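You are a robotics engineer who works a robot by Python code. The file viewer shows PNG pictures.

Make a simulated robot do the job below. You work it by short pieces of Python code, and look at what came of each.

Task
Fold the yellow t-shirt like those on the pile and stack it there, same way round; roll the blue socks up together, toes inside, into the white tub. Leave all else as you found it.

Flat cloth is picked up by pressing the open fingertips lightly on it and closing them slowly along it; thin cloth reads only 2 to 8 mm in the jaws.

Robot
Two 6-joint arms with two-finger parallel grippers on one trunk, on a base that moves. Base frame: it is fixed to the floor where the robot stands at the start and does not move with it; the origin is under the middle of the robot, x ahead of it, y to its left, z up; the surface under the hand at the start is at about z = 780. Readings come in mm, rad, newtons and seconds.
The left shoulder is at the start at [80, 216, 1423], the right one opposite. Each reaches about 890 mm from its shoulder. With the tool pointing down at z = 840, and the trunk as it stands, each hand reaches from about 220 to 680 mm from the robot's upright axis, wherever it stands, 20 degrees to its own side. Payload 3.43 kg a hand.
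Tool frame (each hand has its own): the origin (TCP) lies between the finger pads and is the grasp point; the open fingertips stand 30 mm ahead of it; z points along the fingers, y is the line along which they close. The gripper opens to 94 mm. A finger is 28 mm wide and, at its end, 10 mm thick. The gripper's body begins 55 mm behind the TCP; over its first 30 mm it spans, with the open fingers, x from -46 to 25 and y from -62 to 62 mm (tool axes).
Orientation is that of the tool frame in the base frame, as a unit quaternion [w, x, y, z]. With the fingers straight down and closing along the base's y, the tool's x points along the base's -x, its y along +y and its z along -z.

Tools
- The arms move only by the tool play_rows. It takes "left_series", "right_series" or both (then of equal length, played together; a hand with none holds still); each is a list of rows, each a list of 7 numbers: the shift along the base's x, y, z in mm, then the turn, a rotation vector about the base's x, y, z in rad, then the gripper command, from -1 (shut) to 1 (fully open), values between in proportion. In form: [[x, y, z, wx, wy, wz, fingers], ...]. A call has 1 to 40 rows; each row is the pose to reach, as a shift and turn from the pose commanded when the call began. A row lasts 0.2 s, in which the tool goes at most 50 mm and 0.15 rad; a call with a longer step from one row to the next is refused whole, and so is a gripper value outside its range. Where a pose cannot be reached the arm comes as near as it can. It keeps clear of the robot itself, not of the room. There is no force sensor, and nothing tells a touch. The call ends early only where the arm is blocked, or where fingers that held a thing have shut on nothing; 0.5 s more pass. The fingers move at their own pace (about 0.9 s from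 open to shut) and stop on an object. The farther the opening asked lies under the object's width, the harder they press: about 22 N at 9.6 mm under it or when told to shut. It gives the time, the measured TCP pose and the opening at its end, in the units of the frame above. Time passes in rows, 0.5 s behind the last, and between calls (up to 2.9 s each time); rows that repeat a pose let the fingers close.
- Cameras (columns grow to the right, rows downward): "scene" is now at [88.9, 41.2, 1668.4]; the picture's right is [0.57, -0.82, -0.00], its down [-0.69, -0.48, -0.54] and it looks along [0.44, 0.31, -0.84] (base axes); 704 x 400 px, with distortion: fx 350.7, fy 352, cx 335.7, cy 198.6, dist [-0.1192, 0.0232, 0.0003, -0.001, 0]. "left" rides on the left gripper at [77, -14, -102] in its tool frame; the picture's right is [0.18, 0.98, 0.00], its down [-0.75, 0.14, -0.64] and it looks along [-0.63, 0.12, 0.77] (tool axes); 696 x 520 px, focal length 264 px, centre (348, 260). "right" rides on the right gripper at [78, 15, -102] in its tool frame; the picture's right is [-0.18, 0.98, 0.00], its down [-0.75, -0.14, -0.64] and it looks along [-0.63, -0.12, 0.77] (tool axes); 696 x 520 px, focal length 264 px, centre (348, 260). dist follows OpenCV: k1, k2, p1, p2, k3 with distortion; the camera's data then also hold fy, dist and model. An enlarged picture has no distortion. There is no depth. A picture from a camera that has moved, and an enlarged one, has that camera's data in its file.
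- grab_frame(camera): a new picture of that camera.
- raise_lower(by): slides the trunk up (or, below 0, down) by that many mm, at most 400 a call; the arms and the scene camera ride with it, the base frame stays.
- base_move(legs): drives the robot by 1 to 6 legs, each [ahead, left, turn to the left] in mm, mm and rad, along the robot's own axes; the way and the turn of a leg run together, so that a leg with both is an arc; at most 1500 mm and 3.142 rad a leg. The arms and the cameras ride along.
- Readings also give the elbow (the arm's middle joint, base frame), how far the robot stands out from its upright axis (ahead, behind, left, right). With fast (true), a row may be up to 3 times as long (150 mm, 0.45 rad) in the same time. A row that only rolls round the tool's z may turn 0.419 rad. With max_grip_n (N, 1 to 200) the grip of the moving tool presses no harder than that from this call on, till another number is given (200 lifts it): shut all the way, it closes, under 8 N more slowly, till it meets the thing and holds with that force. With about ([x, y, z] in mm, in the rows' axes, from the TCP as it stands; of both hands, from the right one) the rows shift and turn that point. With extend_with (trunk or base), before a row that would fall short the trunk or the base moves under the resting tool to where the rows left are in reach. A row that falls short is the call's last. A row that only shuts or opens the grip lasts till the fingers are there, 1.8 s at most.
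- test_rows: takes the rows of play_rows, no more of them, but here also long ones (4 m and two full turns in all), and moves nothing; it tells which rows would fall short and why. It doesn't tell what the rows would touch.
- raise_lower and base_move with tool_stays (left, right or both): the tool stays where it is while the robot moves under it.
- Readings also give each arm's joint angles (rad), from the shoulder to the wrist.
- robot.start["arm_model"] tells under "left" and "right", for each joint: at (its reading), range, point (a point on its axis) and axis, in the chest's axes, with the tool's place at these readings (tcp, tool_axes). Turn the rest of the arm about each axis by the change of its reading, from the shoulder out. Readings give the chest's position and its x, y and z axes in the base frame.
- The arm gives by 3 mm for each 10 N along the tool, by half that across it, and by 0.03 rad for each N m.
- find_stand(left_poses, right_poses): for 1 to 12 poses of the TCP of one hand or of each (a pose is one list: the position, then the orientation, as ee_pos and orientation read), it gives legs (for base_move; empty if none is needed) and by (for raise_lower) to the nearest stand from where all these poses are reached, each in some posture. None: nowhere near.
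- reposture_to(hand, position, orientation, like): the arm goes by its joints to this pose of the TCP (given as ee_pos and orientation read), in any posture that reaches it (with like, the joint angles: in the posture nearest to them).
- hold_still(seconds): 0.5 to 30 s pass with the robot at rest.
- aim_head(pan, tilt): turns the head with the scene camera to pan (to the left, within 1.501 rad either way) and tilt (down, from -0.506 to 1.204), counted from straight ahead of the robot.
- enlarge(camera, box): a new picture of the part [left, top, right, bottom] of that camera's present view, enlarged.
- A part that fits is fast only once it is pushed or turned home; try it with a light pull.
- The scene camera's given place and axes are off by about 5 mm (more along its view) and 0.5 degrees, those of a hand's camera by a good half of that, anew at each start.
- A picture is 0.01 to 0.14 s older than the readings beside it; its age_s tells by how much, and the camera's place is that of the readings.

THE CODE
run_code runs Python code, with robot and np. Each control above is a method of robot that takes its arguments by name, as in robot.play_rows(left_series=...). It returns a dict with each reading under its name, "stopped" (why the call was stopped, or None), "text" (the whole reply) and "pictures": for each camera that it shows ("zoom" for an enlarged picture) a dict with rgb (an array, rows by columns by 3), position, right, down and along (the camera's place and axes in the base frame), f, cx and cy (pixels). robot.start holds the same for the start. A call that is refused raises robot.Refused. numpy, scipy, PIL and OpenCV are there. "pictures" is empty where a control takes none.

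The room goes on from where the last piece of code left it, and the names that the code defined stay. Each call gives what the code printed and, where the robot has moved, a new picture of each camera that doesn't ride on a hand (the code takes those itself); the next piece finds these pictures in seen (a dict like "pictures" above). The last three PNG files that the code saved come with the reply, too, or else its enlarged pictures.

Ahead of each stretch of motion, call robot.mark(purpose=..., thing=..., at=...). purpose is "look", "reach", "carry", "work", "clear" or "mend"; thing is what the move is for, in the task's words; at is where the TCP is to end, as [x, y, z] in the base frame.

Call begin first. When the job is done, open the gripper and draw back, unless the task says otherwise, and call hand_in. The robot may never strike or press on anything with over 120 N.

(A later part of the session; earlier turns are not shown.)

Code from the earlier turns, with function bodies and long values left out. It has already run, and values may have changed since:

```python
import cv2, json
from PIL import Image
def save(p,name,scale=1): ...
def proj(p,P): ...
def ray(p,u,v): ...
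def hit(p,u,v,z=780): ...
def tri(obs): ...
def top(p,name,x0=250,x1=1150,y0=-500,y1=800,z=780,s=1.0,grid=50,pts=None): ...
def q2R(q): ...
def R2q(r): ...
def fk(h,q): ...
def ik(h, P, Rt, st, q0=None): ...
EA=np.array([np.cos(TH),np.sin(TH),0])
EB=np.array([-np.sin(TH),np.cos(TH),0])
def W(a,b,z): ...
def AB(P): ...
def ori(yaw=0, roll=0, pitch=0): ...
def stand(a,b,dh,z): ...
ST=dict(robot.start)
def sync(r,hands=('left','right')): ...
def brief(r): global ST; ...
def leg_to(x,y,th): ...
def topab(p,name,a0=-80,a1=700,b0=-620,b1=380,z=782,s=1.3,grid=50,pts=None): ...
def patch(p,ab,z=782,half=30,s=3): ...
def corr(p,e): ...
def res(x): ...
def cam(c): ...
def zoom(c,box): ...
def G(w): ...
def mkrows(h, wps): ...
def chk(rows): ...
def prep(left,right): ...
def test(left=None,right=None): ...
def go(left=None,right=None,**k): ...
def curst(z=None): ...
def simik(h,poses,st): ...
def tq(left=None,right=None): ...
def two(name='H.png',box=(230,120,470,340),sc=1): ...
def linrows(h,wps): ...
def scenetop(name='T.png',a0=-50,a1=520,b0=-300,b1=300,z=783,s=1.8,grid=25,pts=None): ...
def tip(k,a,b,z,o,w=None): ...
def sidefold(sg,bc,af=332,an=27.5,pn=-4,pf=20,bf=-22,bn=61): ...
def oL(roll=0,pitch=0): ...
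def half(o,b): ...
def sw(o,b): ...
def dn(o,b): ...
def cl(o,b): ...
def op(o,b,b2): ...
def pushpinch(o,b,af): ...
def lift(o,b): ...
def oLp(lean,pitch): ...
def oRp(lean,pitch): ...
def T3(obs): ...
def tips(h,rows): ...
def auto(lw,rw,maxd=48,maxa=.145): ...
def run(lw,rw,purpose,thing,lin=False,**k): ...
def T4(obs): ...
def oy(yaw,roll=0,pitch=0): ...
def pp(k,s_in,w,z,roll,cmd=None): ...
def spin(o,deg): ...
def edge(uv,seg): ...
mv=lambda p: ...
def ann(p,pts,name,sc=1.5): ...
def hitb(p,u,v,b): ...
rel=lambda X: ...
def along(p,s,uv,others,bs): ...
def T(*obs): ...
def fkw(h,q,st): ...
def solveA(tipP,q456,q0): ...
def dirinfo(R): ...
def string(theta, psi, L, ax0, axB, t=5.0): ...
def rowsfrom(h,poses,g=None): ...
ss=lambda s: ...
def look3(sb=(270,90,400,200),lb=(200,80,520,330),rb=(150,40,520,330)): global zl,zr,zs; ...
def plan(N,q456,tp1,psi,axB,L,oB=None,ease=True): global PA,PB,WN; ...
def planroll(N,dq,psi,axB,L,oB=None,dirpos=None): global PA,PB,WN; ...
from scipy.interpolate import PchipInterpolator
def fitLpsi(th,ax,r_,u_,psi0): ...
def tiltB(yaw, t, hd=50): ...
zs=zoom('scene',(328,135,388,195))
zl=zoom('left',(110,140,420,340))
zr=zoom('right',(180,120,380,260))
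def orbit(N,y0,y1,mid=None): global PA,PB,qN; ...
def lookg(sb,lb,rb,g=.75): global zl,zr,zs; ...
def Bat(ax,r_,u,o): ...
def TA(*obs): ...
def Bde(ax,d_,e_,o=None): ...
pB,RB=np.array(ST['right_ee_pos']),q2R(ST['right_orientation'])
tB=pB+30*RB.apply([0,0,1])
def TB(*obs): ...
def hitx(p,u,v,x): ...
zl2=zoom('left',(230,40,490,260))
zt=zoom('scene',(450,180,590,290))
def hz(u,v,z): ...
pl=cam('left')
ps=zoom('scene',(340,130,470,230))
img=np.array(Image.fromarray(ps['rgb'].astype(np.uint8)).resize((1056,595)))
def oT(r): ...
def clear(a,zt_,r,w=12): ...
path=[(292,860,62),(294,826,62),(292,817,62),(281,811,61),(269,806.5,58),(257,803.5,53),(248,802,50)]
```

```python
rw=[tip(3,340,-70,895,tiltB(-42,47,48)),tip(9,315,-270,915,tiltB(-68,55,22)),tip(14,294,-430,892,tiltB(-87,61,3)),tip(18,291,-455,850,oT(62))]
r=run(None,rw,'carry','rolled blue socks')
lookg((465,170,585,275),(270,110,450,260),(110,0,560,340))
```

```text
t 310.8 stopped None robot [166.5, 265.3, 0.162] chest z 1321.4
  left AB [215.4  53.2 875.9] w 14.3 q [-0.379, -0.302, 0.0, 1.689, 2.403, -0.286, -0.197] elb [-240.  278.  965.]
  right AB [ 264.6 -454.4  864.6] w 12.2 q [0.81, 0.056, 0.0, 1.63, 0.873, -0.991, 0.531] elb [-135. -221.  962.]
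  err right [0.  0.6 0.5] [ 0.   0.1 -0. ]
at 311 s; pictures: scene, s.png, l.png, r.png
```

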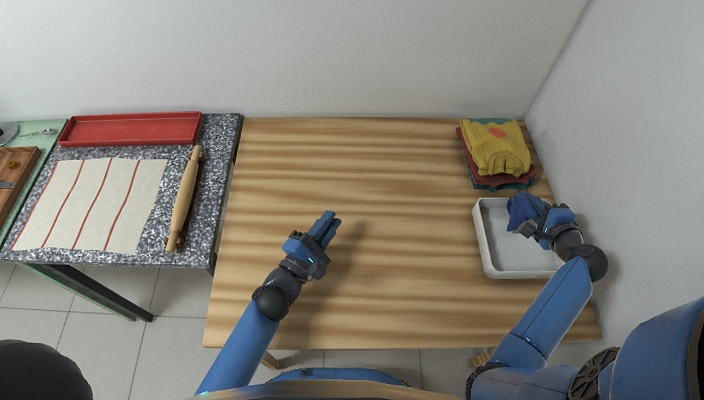

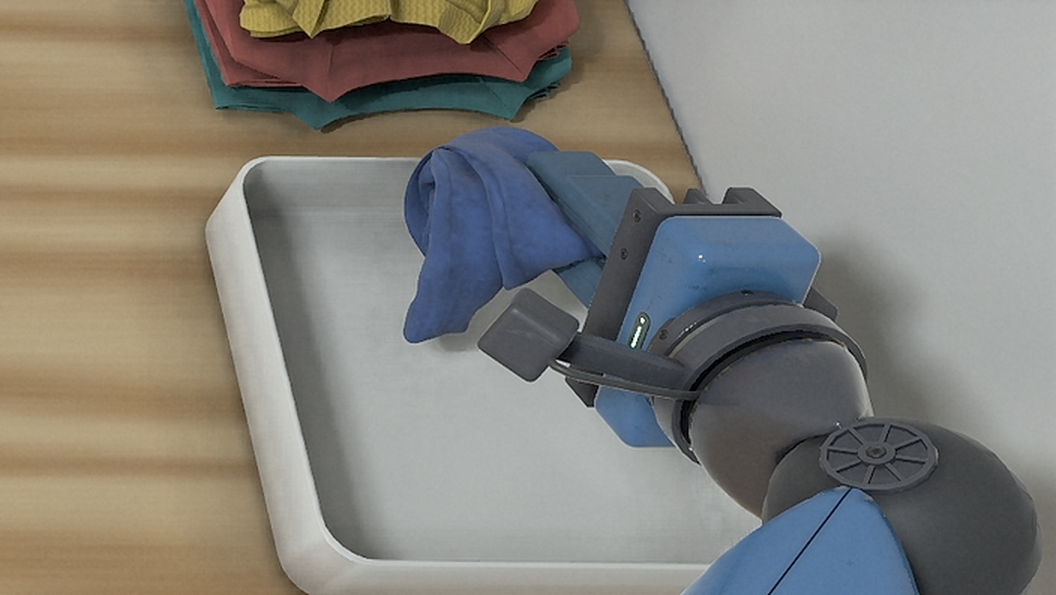

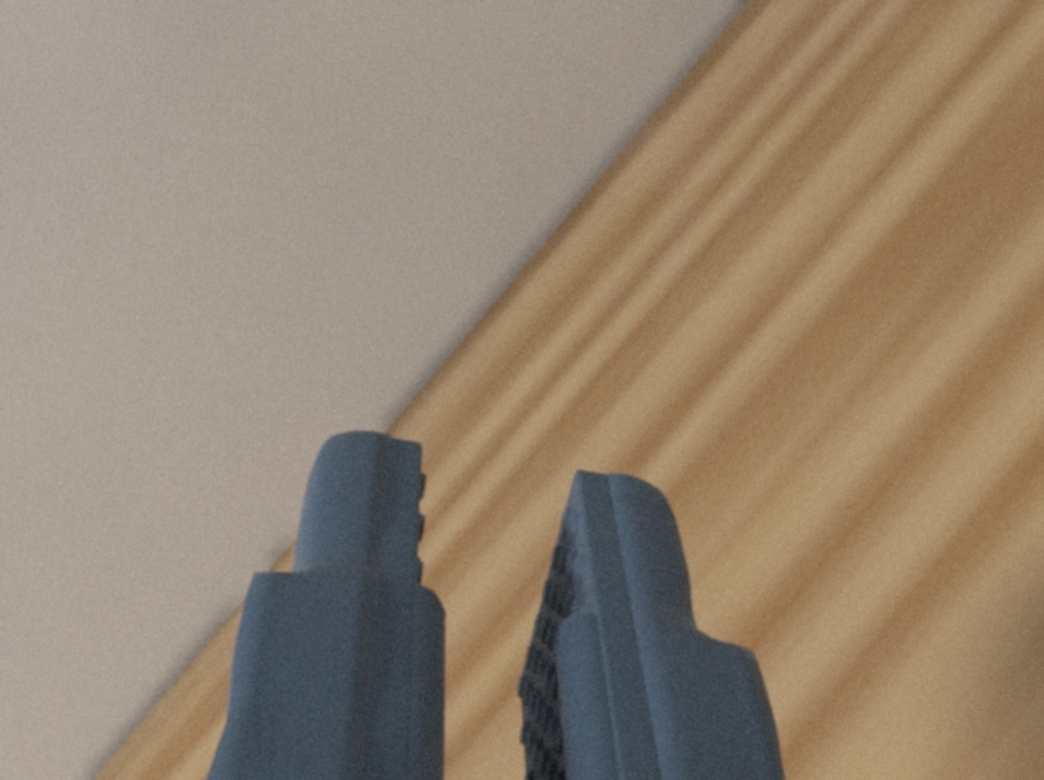

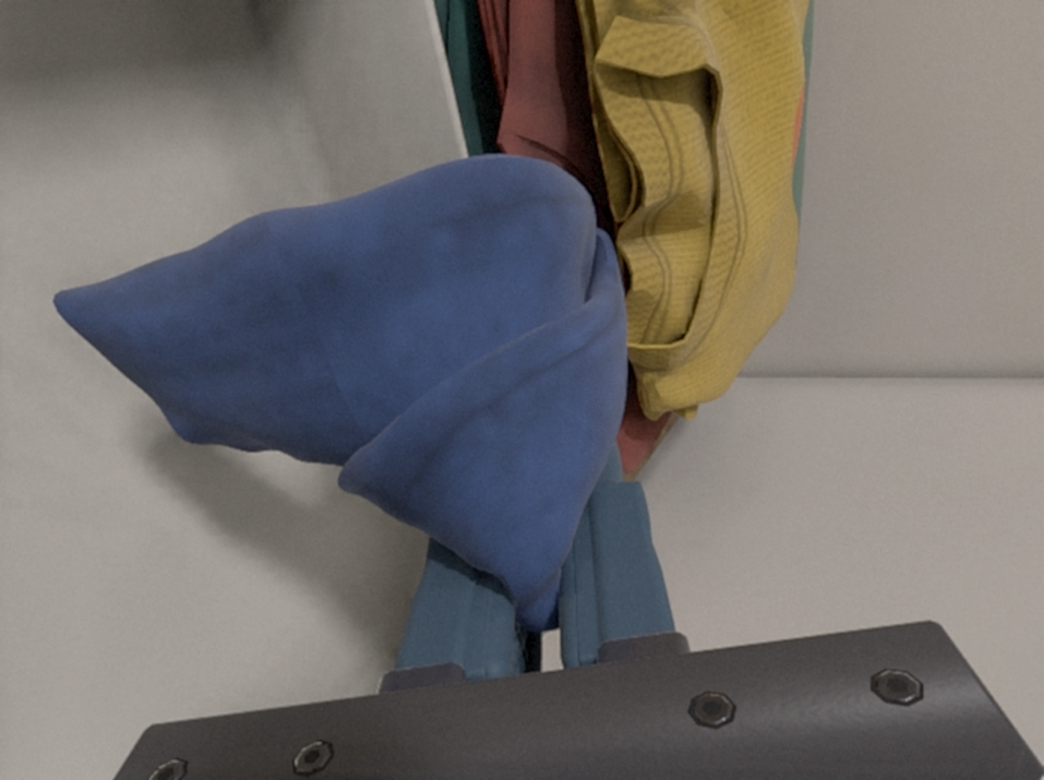

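```python
for zz in (828,832,836): print(zz,AB(hit(zr,447/1.5,60/1.5,zz)).round(1),AB(hit(zs,340/1.5,159/1.5,zz)).round(1))
rw=[tip(2,293,-455,833,oT(62)),tip(4,292,-455,820,oT(62)),tip(6,283,-455,812.5,oT(61)),tip(8,271,-455,807,oT(58)),tip(10,258,-455,803.5,oT(53)),tip(12,249,-455,802,oT(50))]
r=run(None,rw,'carry','rolled blue socks')
lookg((475,185,575,275),(270,110,450,260),(110,0,560,340))
save(zs,'l.png',1)
```

```text
828 [ 320.9 -369.8  828. ] [ 314.3 -375.4  828. ]
832 [ 315.2 -370.2  832. ] [ 311.8 -373.2  832. ]
836 [ 309.5 -370.5  836. ] [ 309.2 -370.9  836. ]
t 313.7 stopped None robot [166.5, 265.3, 0.162] chest z 1321.4
  left AB [215.3  53.1 875.9] w 14.3 q [-0.379, -0.302, 0.0, 1.689, 2.403, -0.286, -0.197] elb [-240.  278.  965.]
  right AB [ 225.8 -454.4  822. ] w 11.9 q [0.84, 0.028, 0.0, 1.639, 0.693, -1.107, 0.593] elb [-143. -215.  960.]
  err right [-0.3  0.5  0.7] [ 0.1 -0.1 -0.3]
at 314 s; pictures: scene, s.png, r.png, l.png
```

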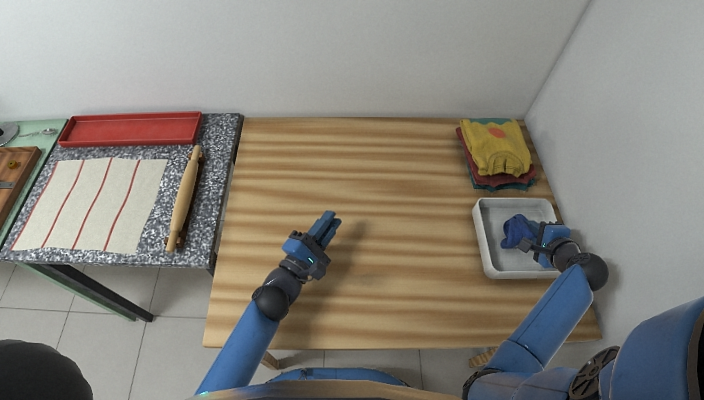

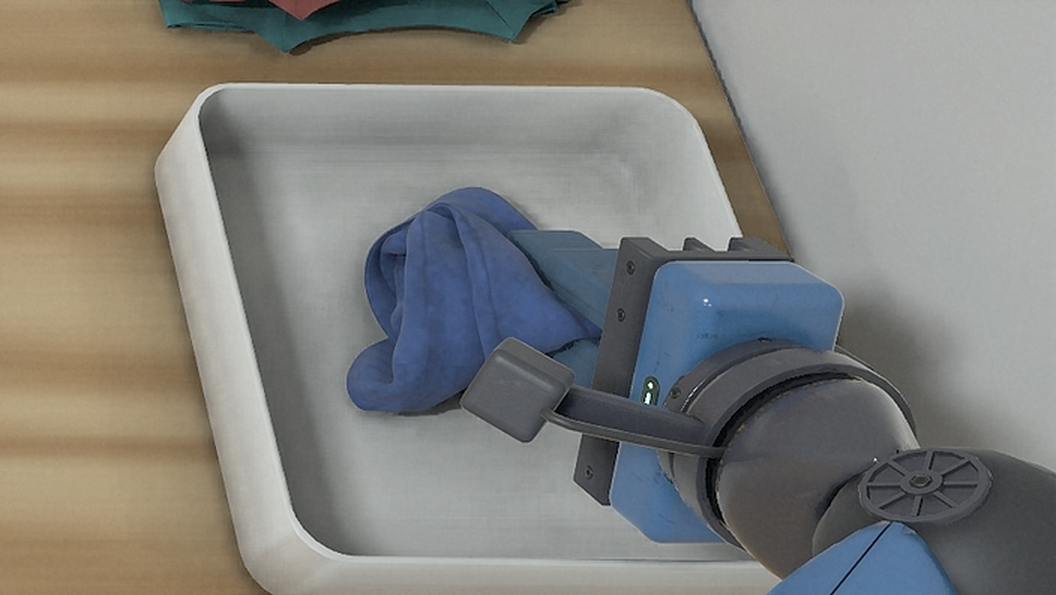

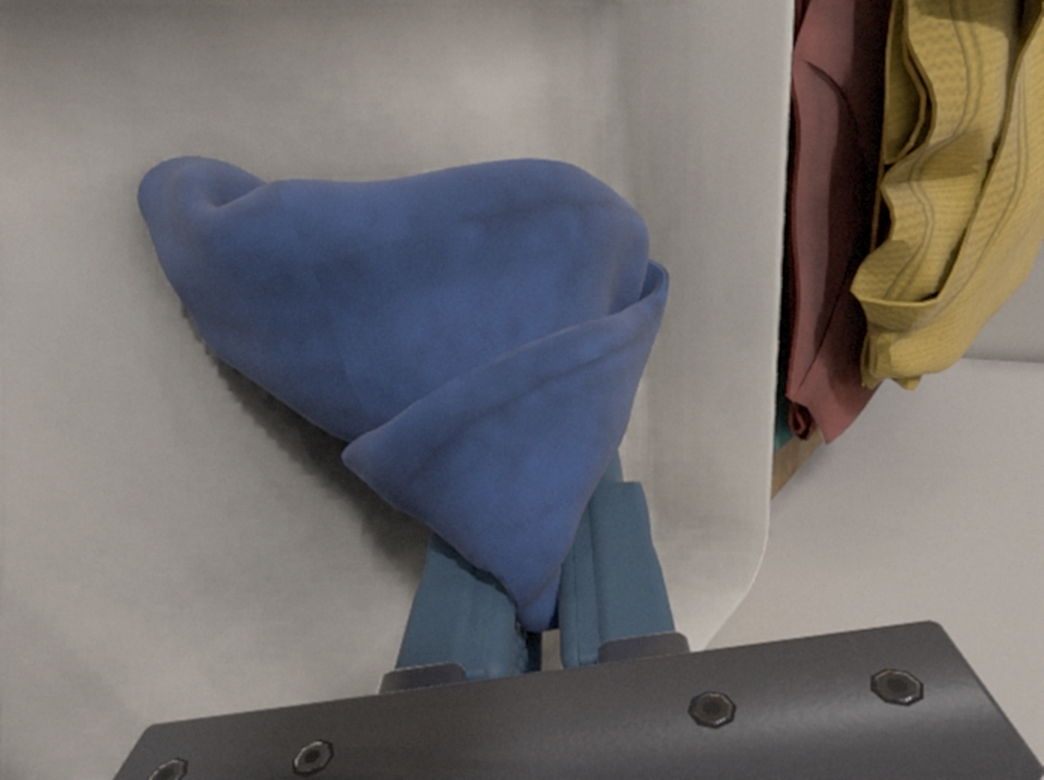

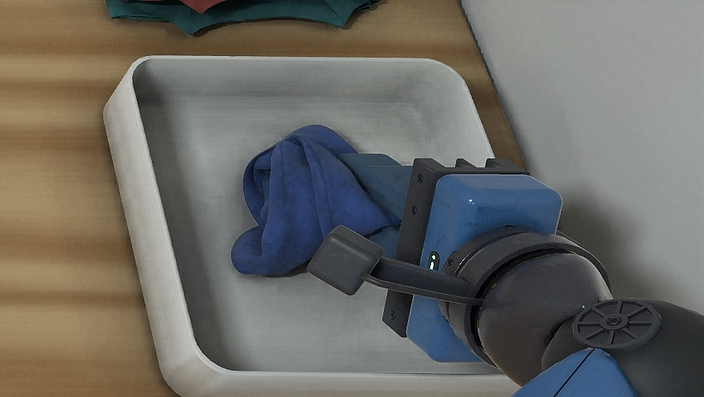

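```python
zs=zoom('scene',(492,208,552,256)); im=Image.fromarray(np.clip((zs['rgb']/255.)**.65*255,0,255).astype(np.uint8)); im.resize((1056,595),Image.LANCZOS).save('s.png')
```

```text
at 314 s; pictures: s.png
```

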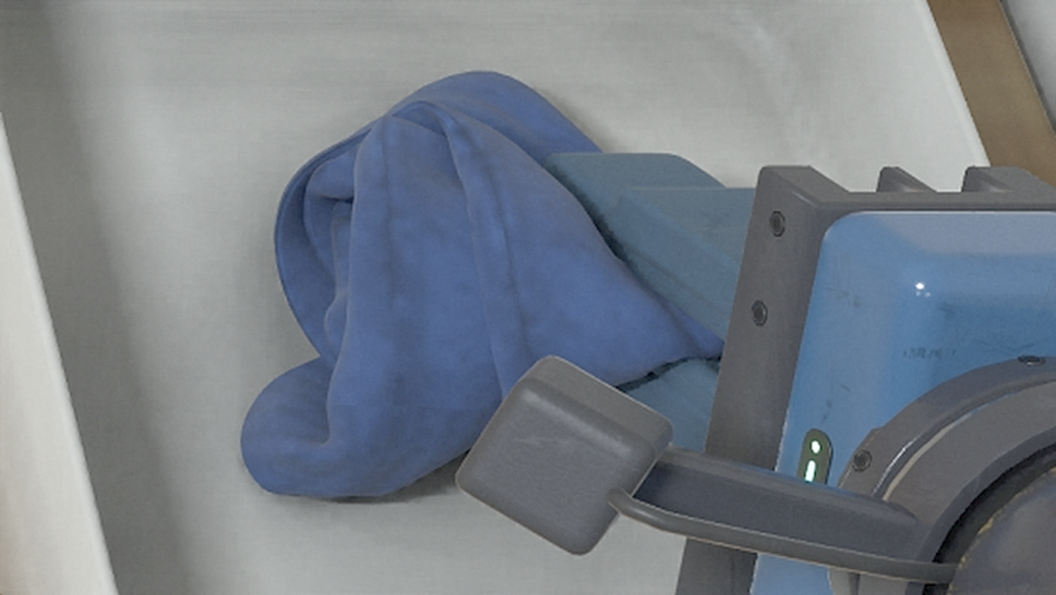

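```python
def relrows(keys,N):
    K=[k[0] for k in keys]; Y=np.array([k[1:] for k in keys],float); f=PchipInterpolator(K,Y); P=[];g=[]
    for k in range(1,N+1):
        La,Lz,r_,w=f(k); rr_=np.radians(r_); a=La+w/2*np.cos(rr_); zz=Lz+w/2*np.sin(rr_)
        P.append((tip(0,a,-455,zz,oT(r_))[1],oT(r_))); g.append(G(float(f(min(N,k+1))[3])))
        if k%2==0: print(k,round(a),round(zz),round(r_),round(w),clear(a,zz,r_,w))
    return rowsfrom('right',P,g),P
rr,P=relrows([(0,245.1,797.4,50,12),(1,245.1,797.4,50,13),(3,245,797,49.5,24),(6,243.5,796,46,44),(9,236,794,38,62),(11,230,794,32,70)],11)
print(chk(rr),robot.test_rows(right_series=rr.tolist())['text'][:100])
robot.mark(purpose='clear',thing='rolled blue socks',at=P[-1][0].round().tolist())
r=go(None,rr)
lookg((485,198,560,262),(270,110,450,260),(130,30,560,360),.65)
save(zs,'l.png',.3)
```

```text
2 251 804 50 17 (np.float64(11.1), np.float64(5.6))
4 255 808 49 30 (np.float64(19.2), np.float64(5.2))
6 259 812 46 44 (np.float64(30.3), np.float64(4.8))
8 260 813 41 57 (np.float64(42.0), np.float64(3.9))
10 260 813 35 66 (np.float64(52.6), np.float64(4.3))
(np.float64(3.5), np.float64(0.054)) every row is in reach
t 316.7 stopped None robot [166.5, 265.3, 0.162] chest z 1321.4
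  left AB [215.5  53.1 875.8] w 14.3 q [-0.379, -0.302, 0.0, 1.689, 2.403, -0.286, -0.199] elb [-240.  278.  965.]
  right AB [ 243.6 -454.3  838.5] w 69.9 q [0.719, 0.168, 0.0, 1.653, 0.36, -1.393, 0.869] elb [-103. -244.  970.]
  err right [-0.2  0.7  0.5] [-0.   0.1 -0.5]
at 317 s; pictures: scene, s.png, r.png, l.png
```

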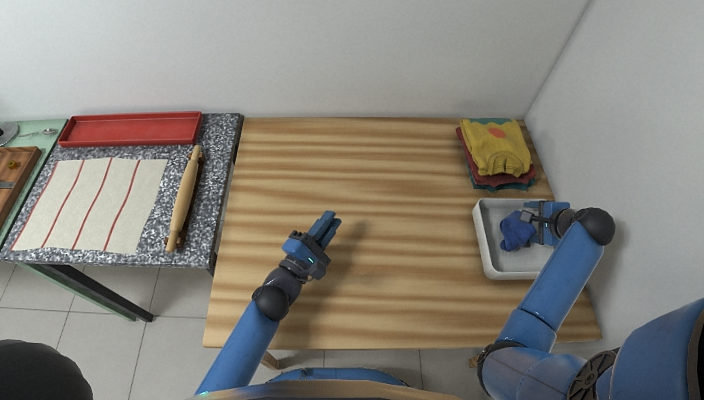

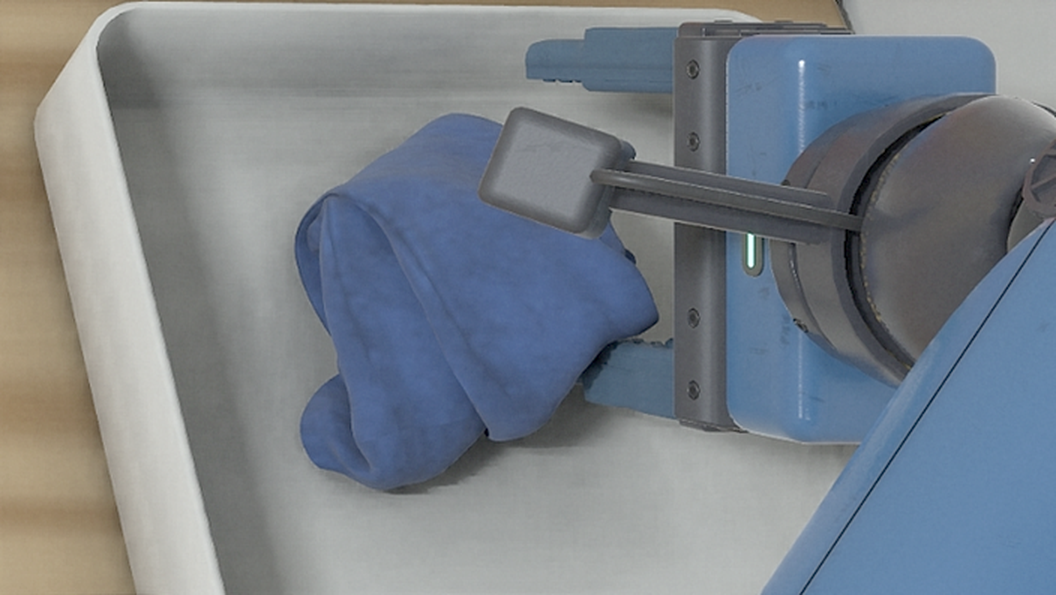

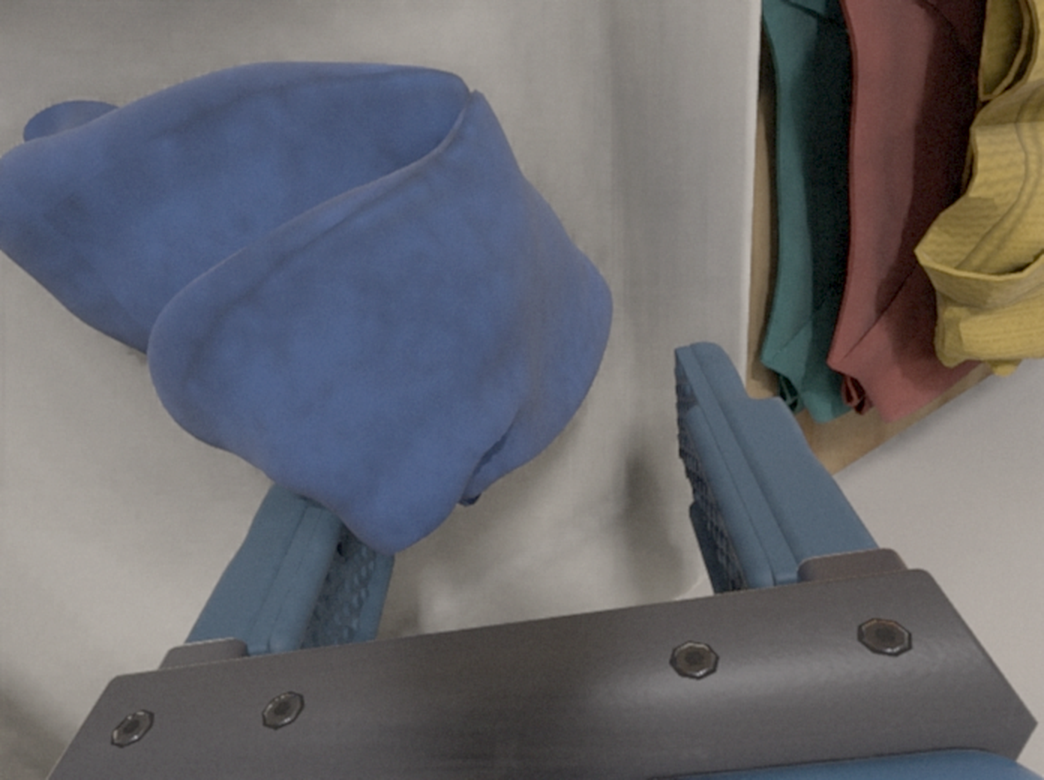

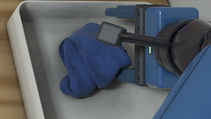

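```python
rw=[tip(3,252,-461,812,oT(28),76),tip(6,246,-476,812,oT(25),80),tip(9,243,-480,835,oT(23),80),tip(13,240,-474,890,oT(22),80)]
print(clear(246,812,25,80))
r=run(None,rw,'clear','rolled blue socks')
lookg((485,198,560,262),(270,110,450,260),(130,10,480,290),.65)
pr=cam('right'); save(pr,'l.png',1.2)
```

```text
(np.float64(48.4), np.float64(6.9))
t 320.2 stopped None robot [166.5, 265.3, 0.162] chest z 1321.4
  left AB [215.5  53.2 875.8] w 14.3 q [-0.379, -0.302, 0.0, 1.689, 2.403, -0.286, -0.199] elb [-240.  278.  965.]
  right AB [ 228.7 -473.1  918.7] w 78.8 q [0.726, 0.304, 0.0, 1.775, 0.255, -1.782, 0.934] elb [ -67. -275.  987.]
  err right [-0.2  0.9  0.9] [-0.   0.2 -0.2]
at 320 s; pictures: scene, s.png, r.png, l.png
```

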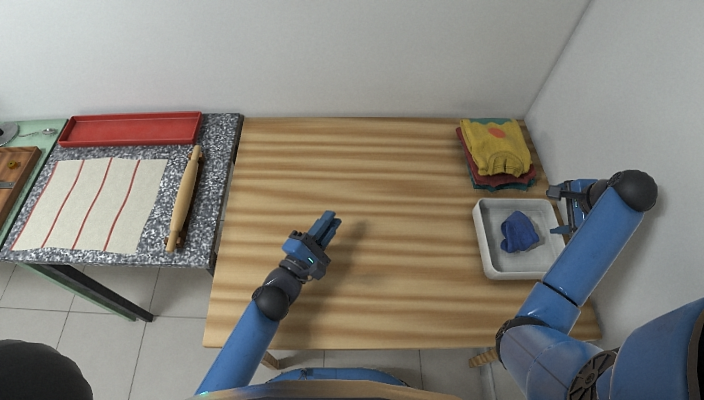

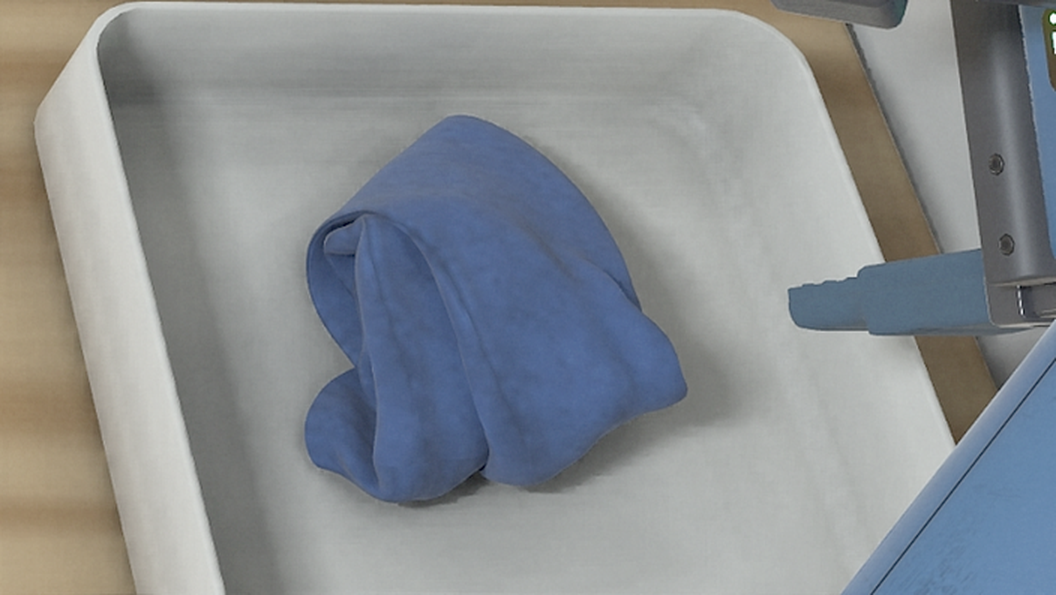

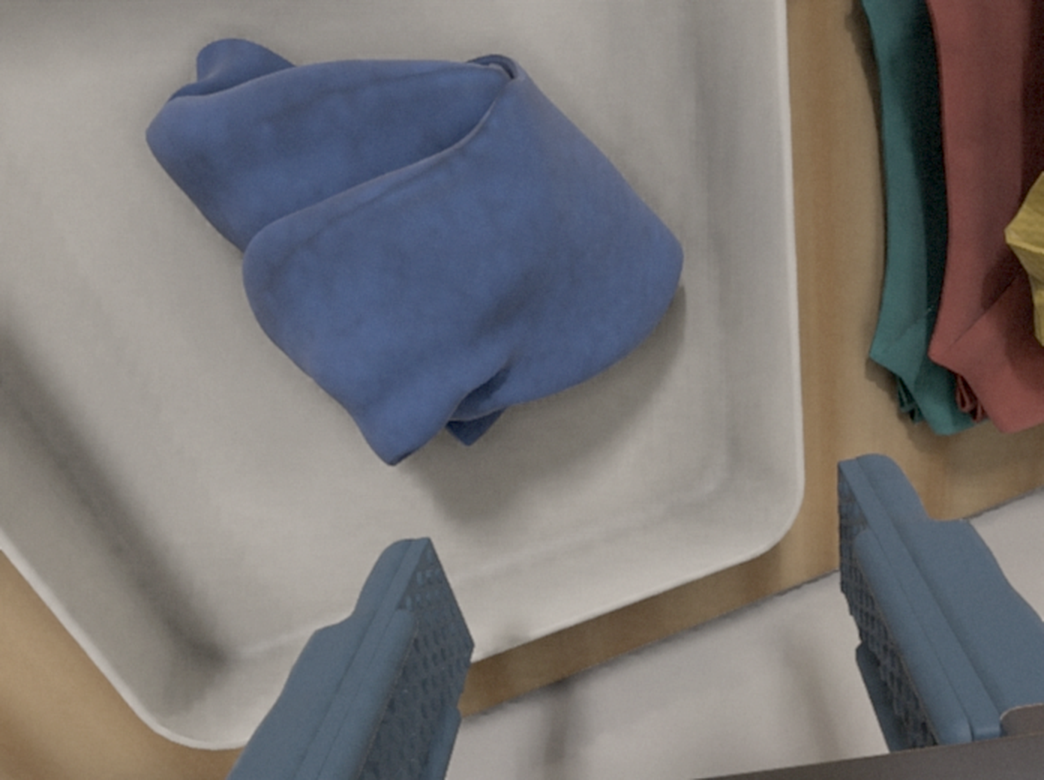

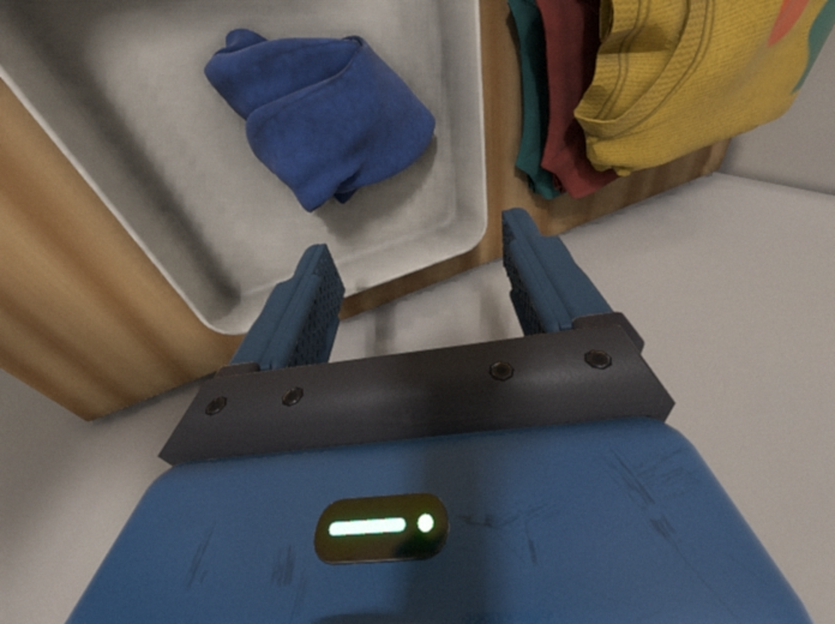

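```python
print('heel corner',T((zs,457,116),(zr,682,262)))
print('s1 far-right corner',T((zs,686,396),(zr,393,463)))
print('s2 near bend',T((zs,385,500),(zr,148,135)))
print('s2 cuff corner',T((zs,308,425),(zr,222,42)))
print('top left junction',T((zs,362,212),(zr,515,72)))
print('s1 edge bend',T((zs,492,470),(zr,248,250)))
print('top crease',T((zs,588,268),(zr,508,370)))
zs2=zoom('scene',(494,205,550,257)); im=Image.fromarray(np.clip((zs2['rgb']/255.)**.6*255,0,255).astype(np.uint8)); im.resize((1056,595),Image.LANCZOS).save('s.png')
zp=zoom('scene',(440,105,560,200)); save(zp,'p.png',1.5)
```

```text
heel corner (array([ 296.2, -439.7,  797.8]), [[-2.0, -3.9], [-3.5, 2.4]])
s1 far-right corner (array([ 200.1, -464.2,  813.2]), [[-7.0, -2.6], [-1.3, 6.2]])
s2 near bend (array([ 179.1, -387.6,  793.7]), [[-4.2, -3.2], [-2.0, 5.7]])
s2 cuff corner (array([ 201.9, -375.1,  790.6]), [[-2.0, -1.9], [-1.4, 2.9]])
top left junction (array([ 255.2, -392.4,  817.2]), [[-3.6, -5.7], [-6.1, 6.1]])
s1 edge bend (array([ 186.6, -413.2,  799.9]), [[-10.5, -7.0], [-4.5, 12.3]])
top crease (array([ 236.7, -448.9,  816.7]), [[-3.9, -2.7], [-2.0, 3.9]])
at 320 s; pictures: s.png, p.png
```

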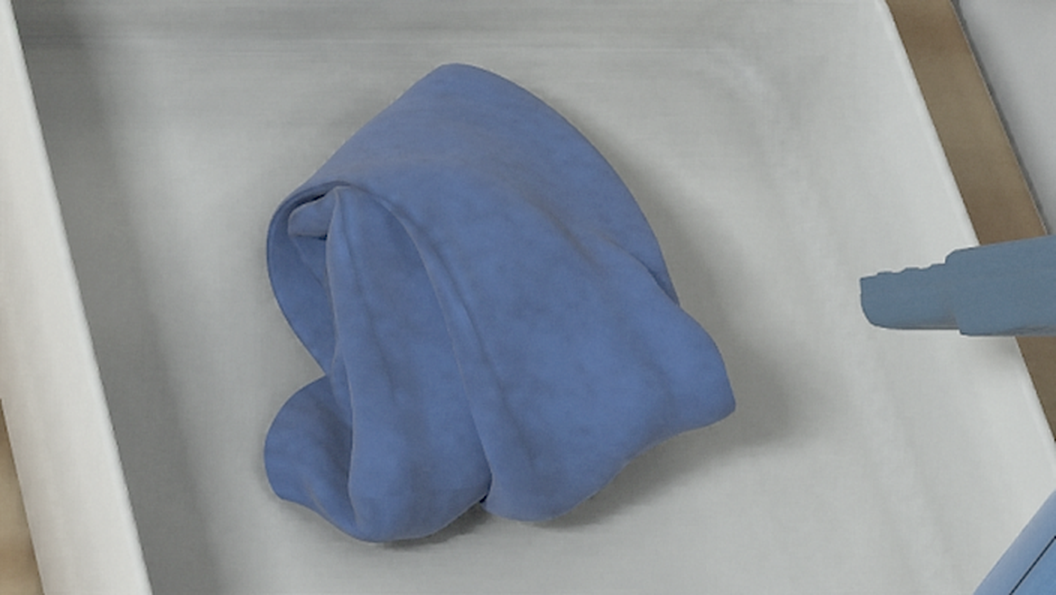

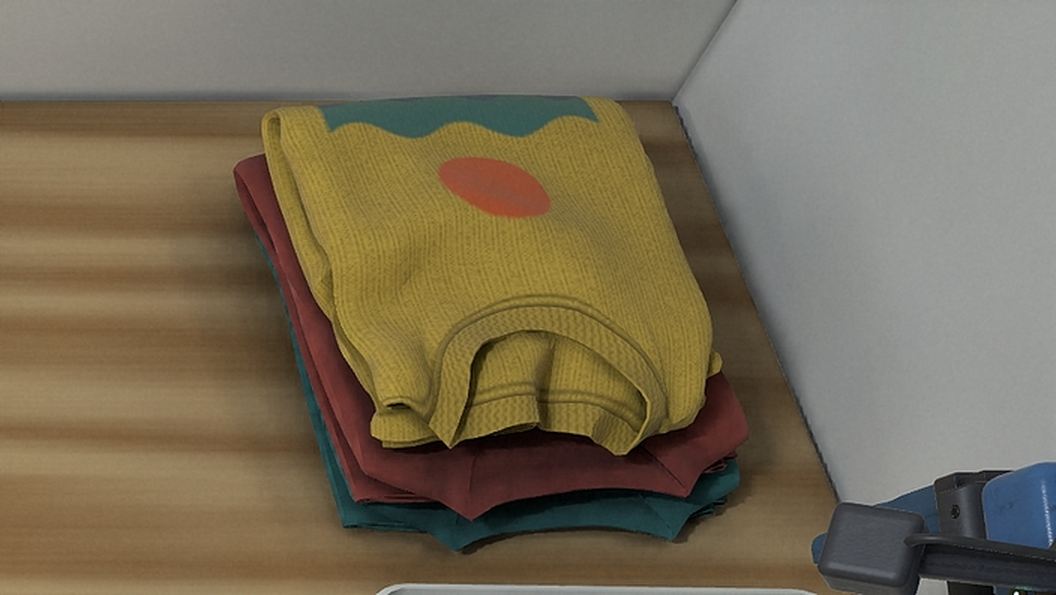

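```python
ws=[tip(5,205,-455,885,tiltB(-52,19,-10),62),tip(10,166,-426,858,tiltB(-8,13,-10),42),tip(13,158,-421,822,oy(0,0,7),36),tip(16,158,-421,789,oy(0,0,3),36)]
simik('right',[(w[1],w[2]) for w in ws]+[(tip(0,229,-421,788,oy(0,0,2))[1],oy(0,0,2))],curst())
o=oy(0,0,3); p=tip(0,158,-421,789,o)[1]; print('cam',AB(p+o.apply([78,15,-102])).round())
img=np.array(Image.fromarray(np.clip((zr['rgb']/255.)**.65*255,0,255).astype(np.uint8)).resize((1044,780)))
for sgn in (-1,1):
    pts=[(158+da,-421+sgn*db,789) for da,db in ((-14,18),(14,18),(14,28),(-14,28))]
    cv2.polylines(img,[(np.array([proj(zr,W(*q_)) for q_ in pts])*1.5).astype(np.int32)],True,(255,255,0),1)
Image.fromarray(img).save('r.png')
```

```text
right [ 195. -453.  913.] e 0.0 [ 0.71  0.21  1.91  0.17 -1.82  0.26] elb [ -91. -252.  975.] wr [ 130. -442. 1107.]
   right [ 159. -425.  887.] e 0.0 [ 0.68  0.11  1.96  0.12 -1.88 -0.5 ] elb [-115. -229.  966.] wr [ 114. -417. 1087.]
   right [ 154. -421.  852.] e 0.0 [ 0.67  0.12  1.85  0.08 -1.87 -0.64] elb [-111. -230.  966.] wr [ 129. -421. 1055.]
   right [ 156. -421.  819.] e 0.0 [ 0.64  0.14  1.73  0.03 -1.82 -0.64] elb [-106. -232.  968.] wr [ 146. -421. 1024.]
   right [ 228. -421.  818.] e 0.0 [ 0.54  0.31  1.49  0.02 -1.77 -0.54] elb [ -50. -256.  988.] wr [ 221. -421. 1023.]
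cam [  73. -406.  917.]
at 320 s; pictures: r.png
```

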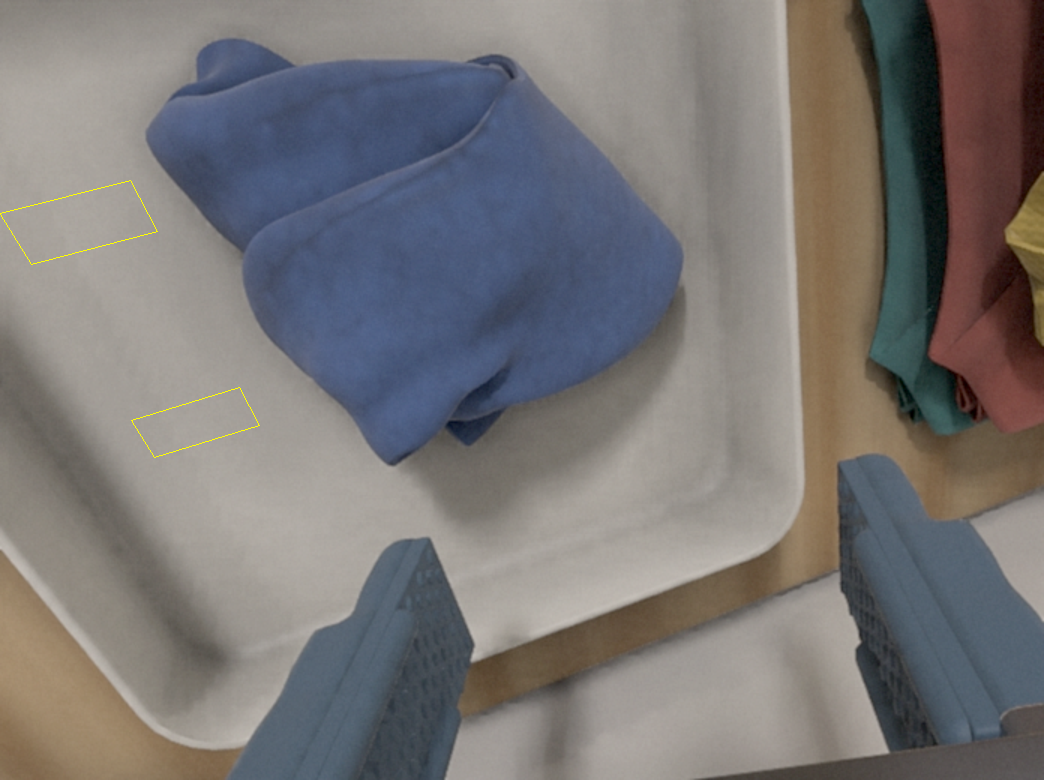

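```python
ws=[tip(5,205,-455,885,tiltB(-52,19,-10),62),tip(10,166,-424,858,tiltB(-8,13,-10),42),tip(13,157,-417,820,oy(0,0,7),36),tip(16,159,-417,791,oy(0,0,3),36),tip(18,170,-417,788.5,oy(0,0,2)),tip(24,200,-417,788.5,oy(0,0,2))]
r=run(None,ws,'work','rolled blue socks')
lookg((485,195,560,259),(270,110,450,260),(170,60,540,340),.65)
pr=cam('right'); save(pr,'l.png',1.2)
```

```text
t 326.7 stopped None robot [166.5, 265.3, 0.162] chest z 1321.4
  left AB [215.4  53.1 875.9] w 14.3 q [-0.379, -0.302, 0.0, 1.689, 2.403, -0.286, -0.197] elb [-240.  278.  965.]
  right AB [ 198.9 -416.7  819.2] w 35.1 q [0.572, 0.234, 0.0, 1.599, 0.024, -1.803, -0.569] elb [ -74. -245.  978.]
  err right [-0.1  0.3  0.7] [ 0.3 -0.2 -0.1]
at 327 s; pictures: scene, s.png, r.png, l.png
```

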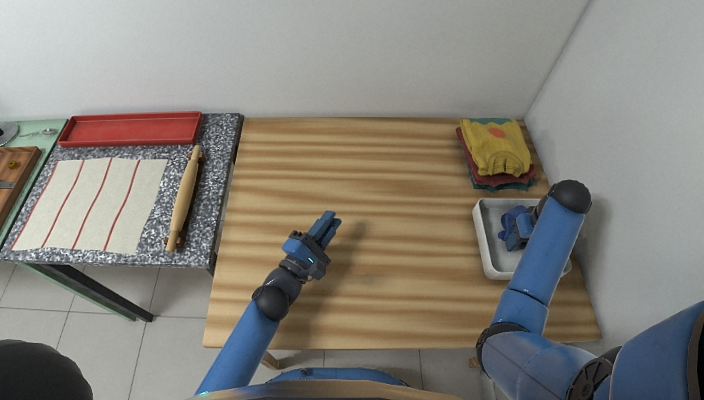

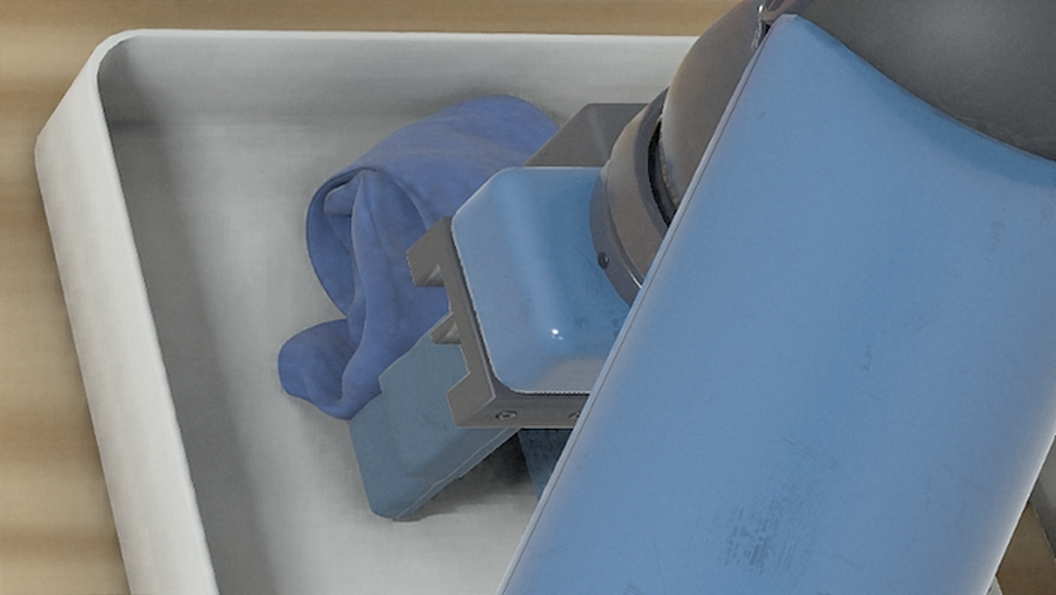

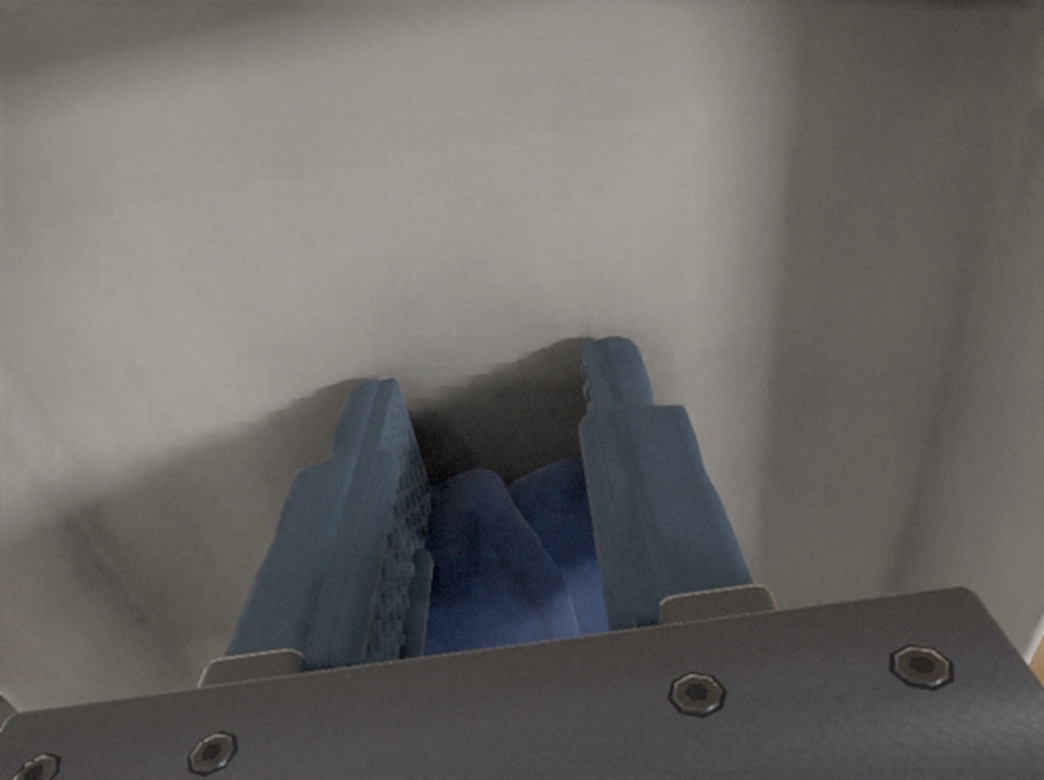

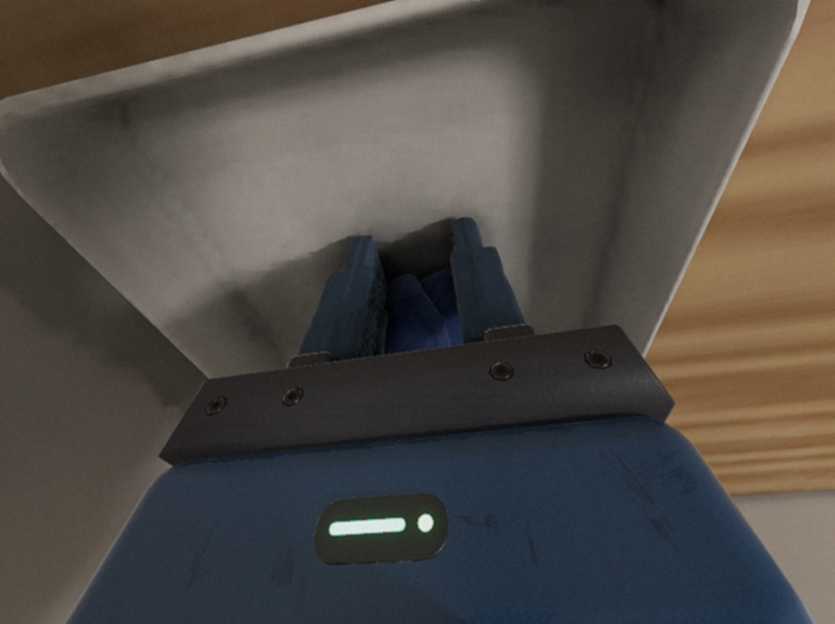

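```python
ws=[tip(6,225,-417,788.5,oy(0,0,2))]
r=run(None,ws,'work','rolled blue socks')
lookg((485,192,560,256),(270,110,450,260),(170,60,540,340),.65)
zs2=zoom('scene',(490,198,540,246)); im=Image.fromarray(np.clip((zs2['rgb']/255.)**.6*255,0,255).astype(np.uint8)); im.resize((1056,595),Image.LANCZOS).save('l.png')
```

```text
t 328.3 stopped None robot [166.5, 265.3, 0.162] chest z 1321.4
  left AB [215.4  53.1 875.8] w 14.3 q [-0.379, -0.302, 0.0, 1.689, 2.403, -0.286, -0.199] elb [-240.  278.  965.]
  right AB [ 224.  -416.   818.4] w 35.1 q [0.541, 0.291, 0.0, 1.515, 0.024, -1.777, -0.538] elb [ -55. -252.  985.]
  err right [-0.2  1.  -0.1] [ 0.3 -0.2 -0.1]
at 328 s; pictures: scene, s.png, r.png, l.png
```

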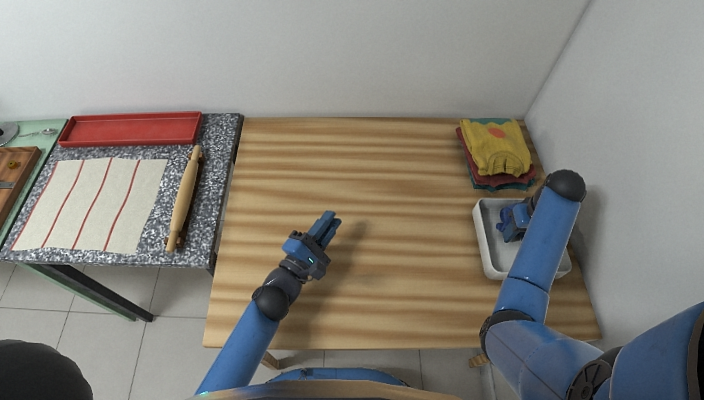

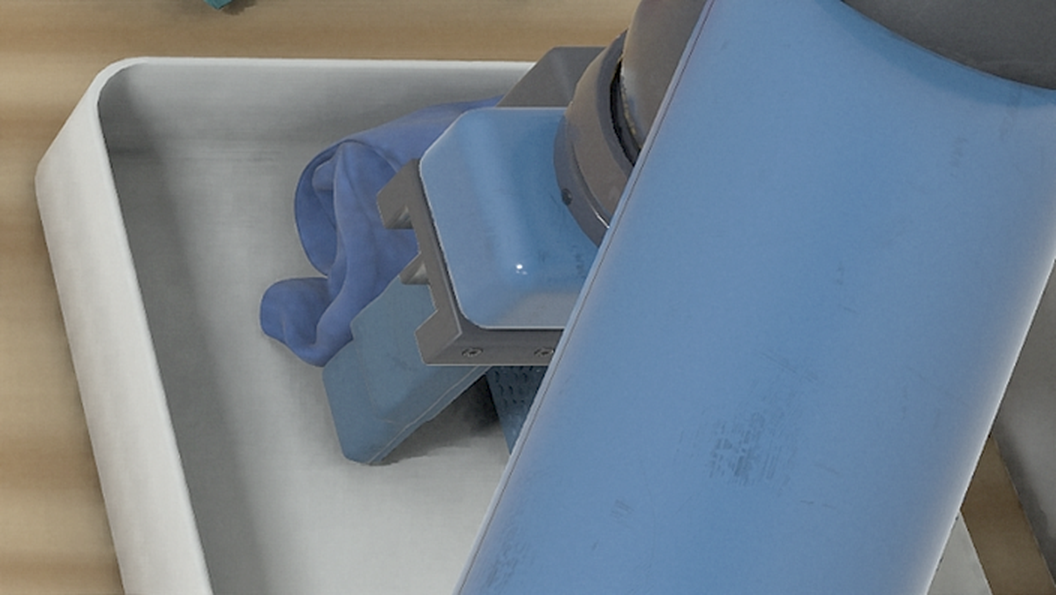

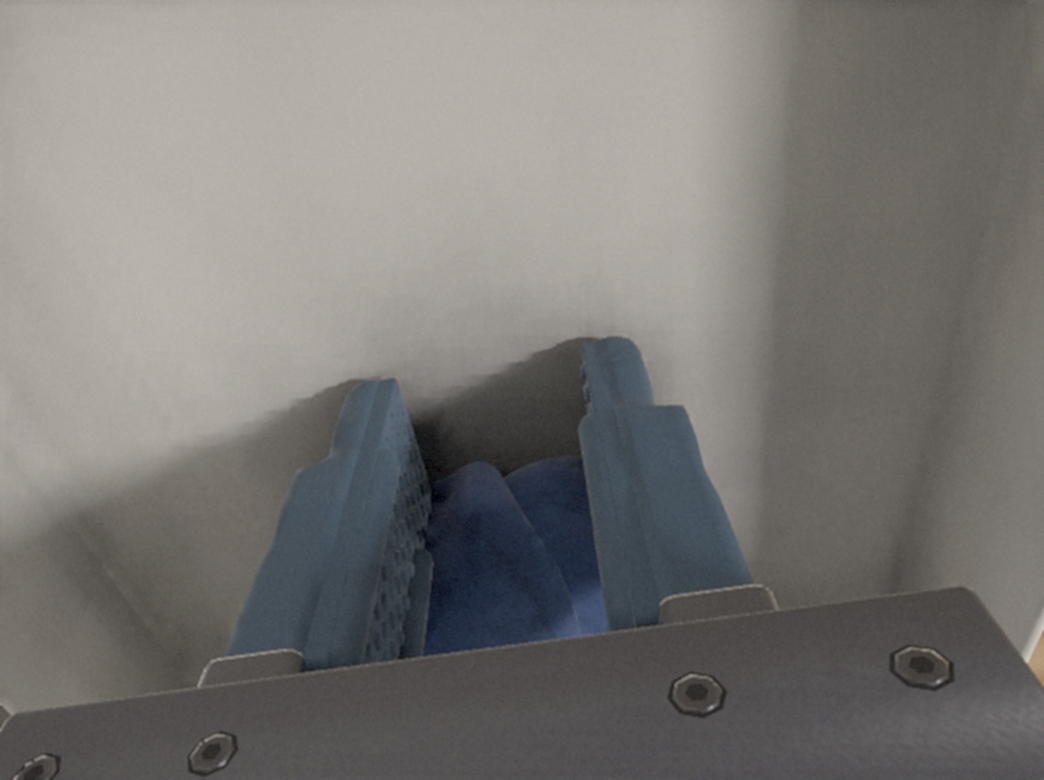

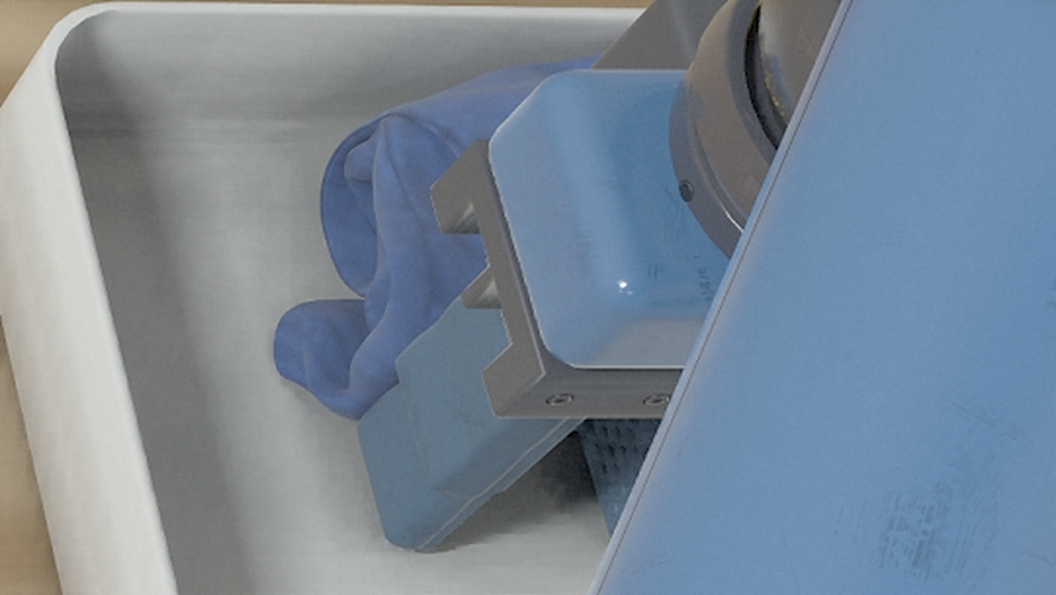

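```python
ws=[tip(3,235,-417,788.5,oy(0,0,2))]
r=run(None,ws,'work','rolled blue socks')
zs2=zoom('scene',(490,196,540,244)); im=Image.fromarray(np.clip((zs2['rgb']/255.)**.6*255,0,255).astype(np.uint8)); im.resize((1056,595),Image.LANCZOS).save('l0.png')
ws=[tip(3,222,-417,789,oy(0,0,3)),tip(6,196,-417,792,oy(0,0,6)),tip(9,180,-417,825,oy(0,0,14)),tip(14,172,-417,890,oy(0,0,30),50)]
r=run(None,ws,'clear','rolled blue socks')
zs=zoom('scene',(480,190,560,258)); im=Image.fromarray(np.clip((zs['rgb']/255.)**.6*255,0,255).astype(np.uint8)); im.resize((1056,595),Image.LANCZOS).save('s.png')
pr=cam('right'); save(pr,'r.png',1.5)
```

```text
t 329.3 stopped None robot [166.5, 265.3, 0.162] chest z 1321.4
  left AB [215.4  53.1 875.9] w 14.3 q [-0.379, -0.302, 0.0, 1.689, 2.403, -0.286, -0.199] elb [-240.  278.  965.]
  right AB [ 234.3 -416.1  818.7] w 35.1 q [0.531, 0.318, 0.0, 1.478, 0.024, -1.766, -0.527] elb [ -47. -255.  989.]
  err right [0.2 0.9 0.2] [ 0.3 -0.2 -0.1]
t 333.4 stopped None robot [166.5, 265.3, 0.162] chest z 1321.4
  left AB [215.4  53.2 875.9] w 14.3 q [-0.379, -0.302, 0.0, 1.689, 2.403, -0.286, -0.197] elb [-240.  278.  965.]
  right AB [ 157.  -416.   916.5] w 49.7 q [0.796, 0.005, 0.0, 2.117, 0.372, -1.724, -0.668] elb [-148. -208.  959.]
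  err right [-0.1  1.   0.5] [-0.2 -0.3 -0. ]
at 333 s; pictures: scene, l0.png, s.png, r.png
```

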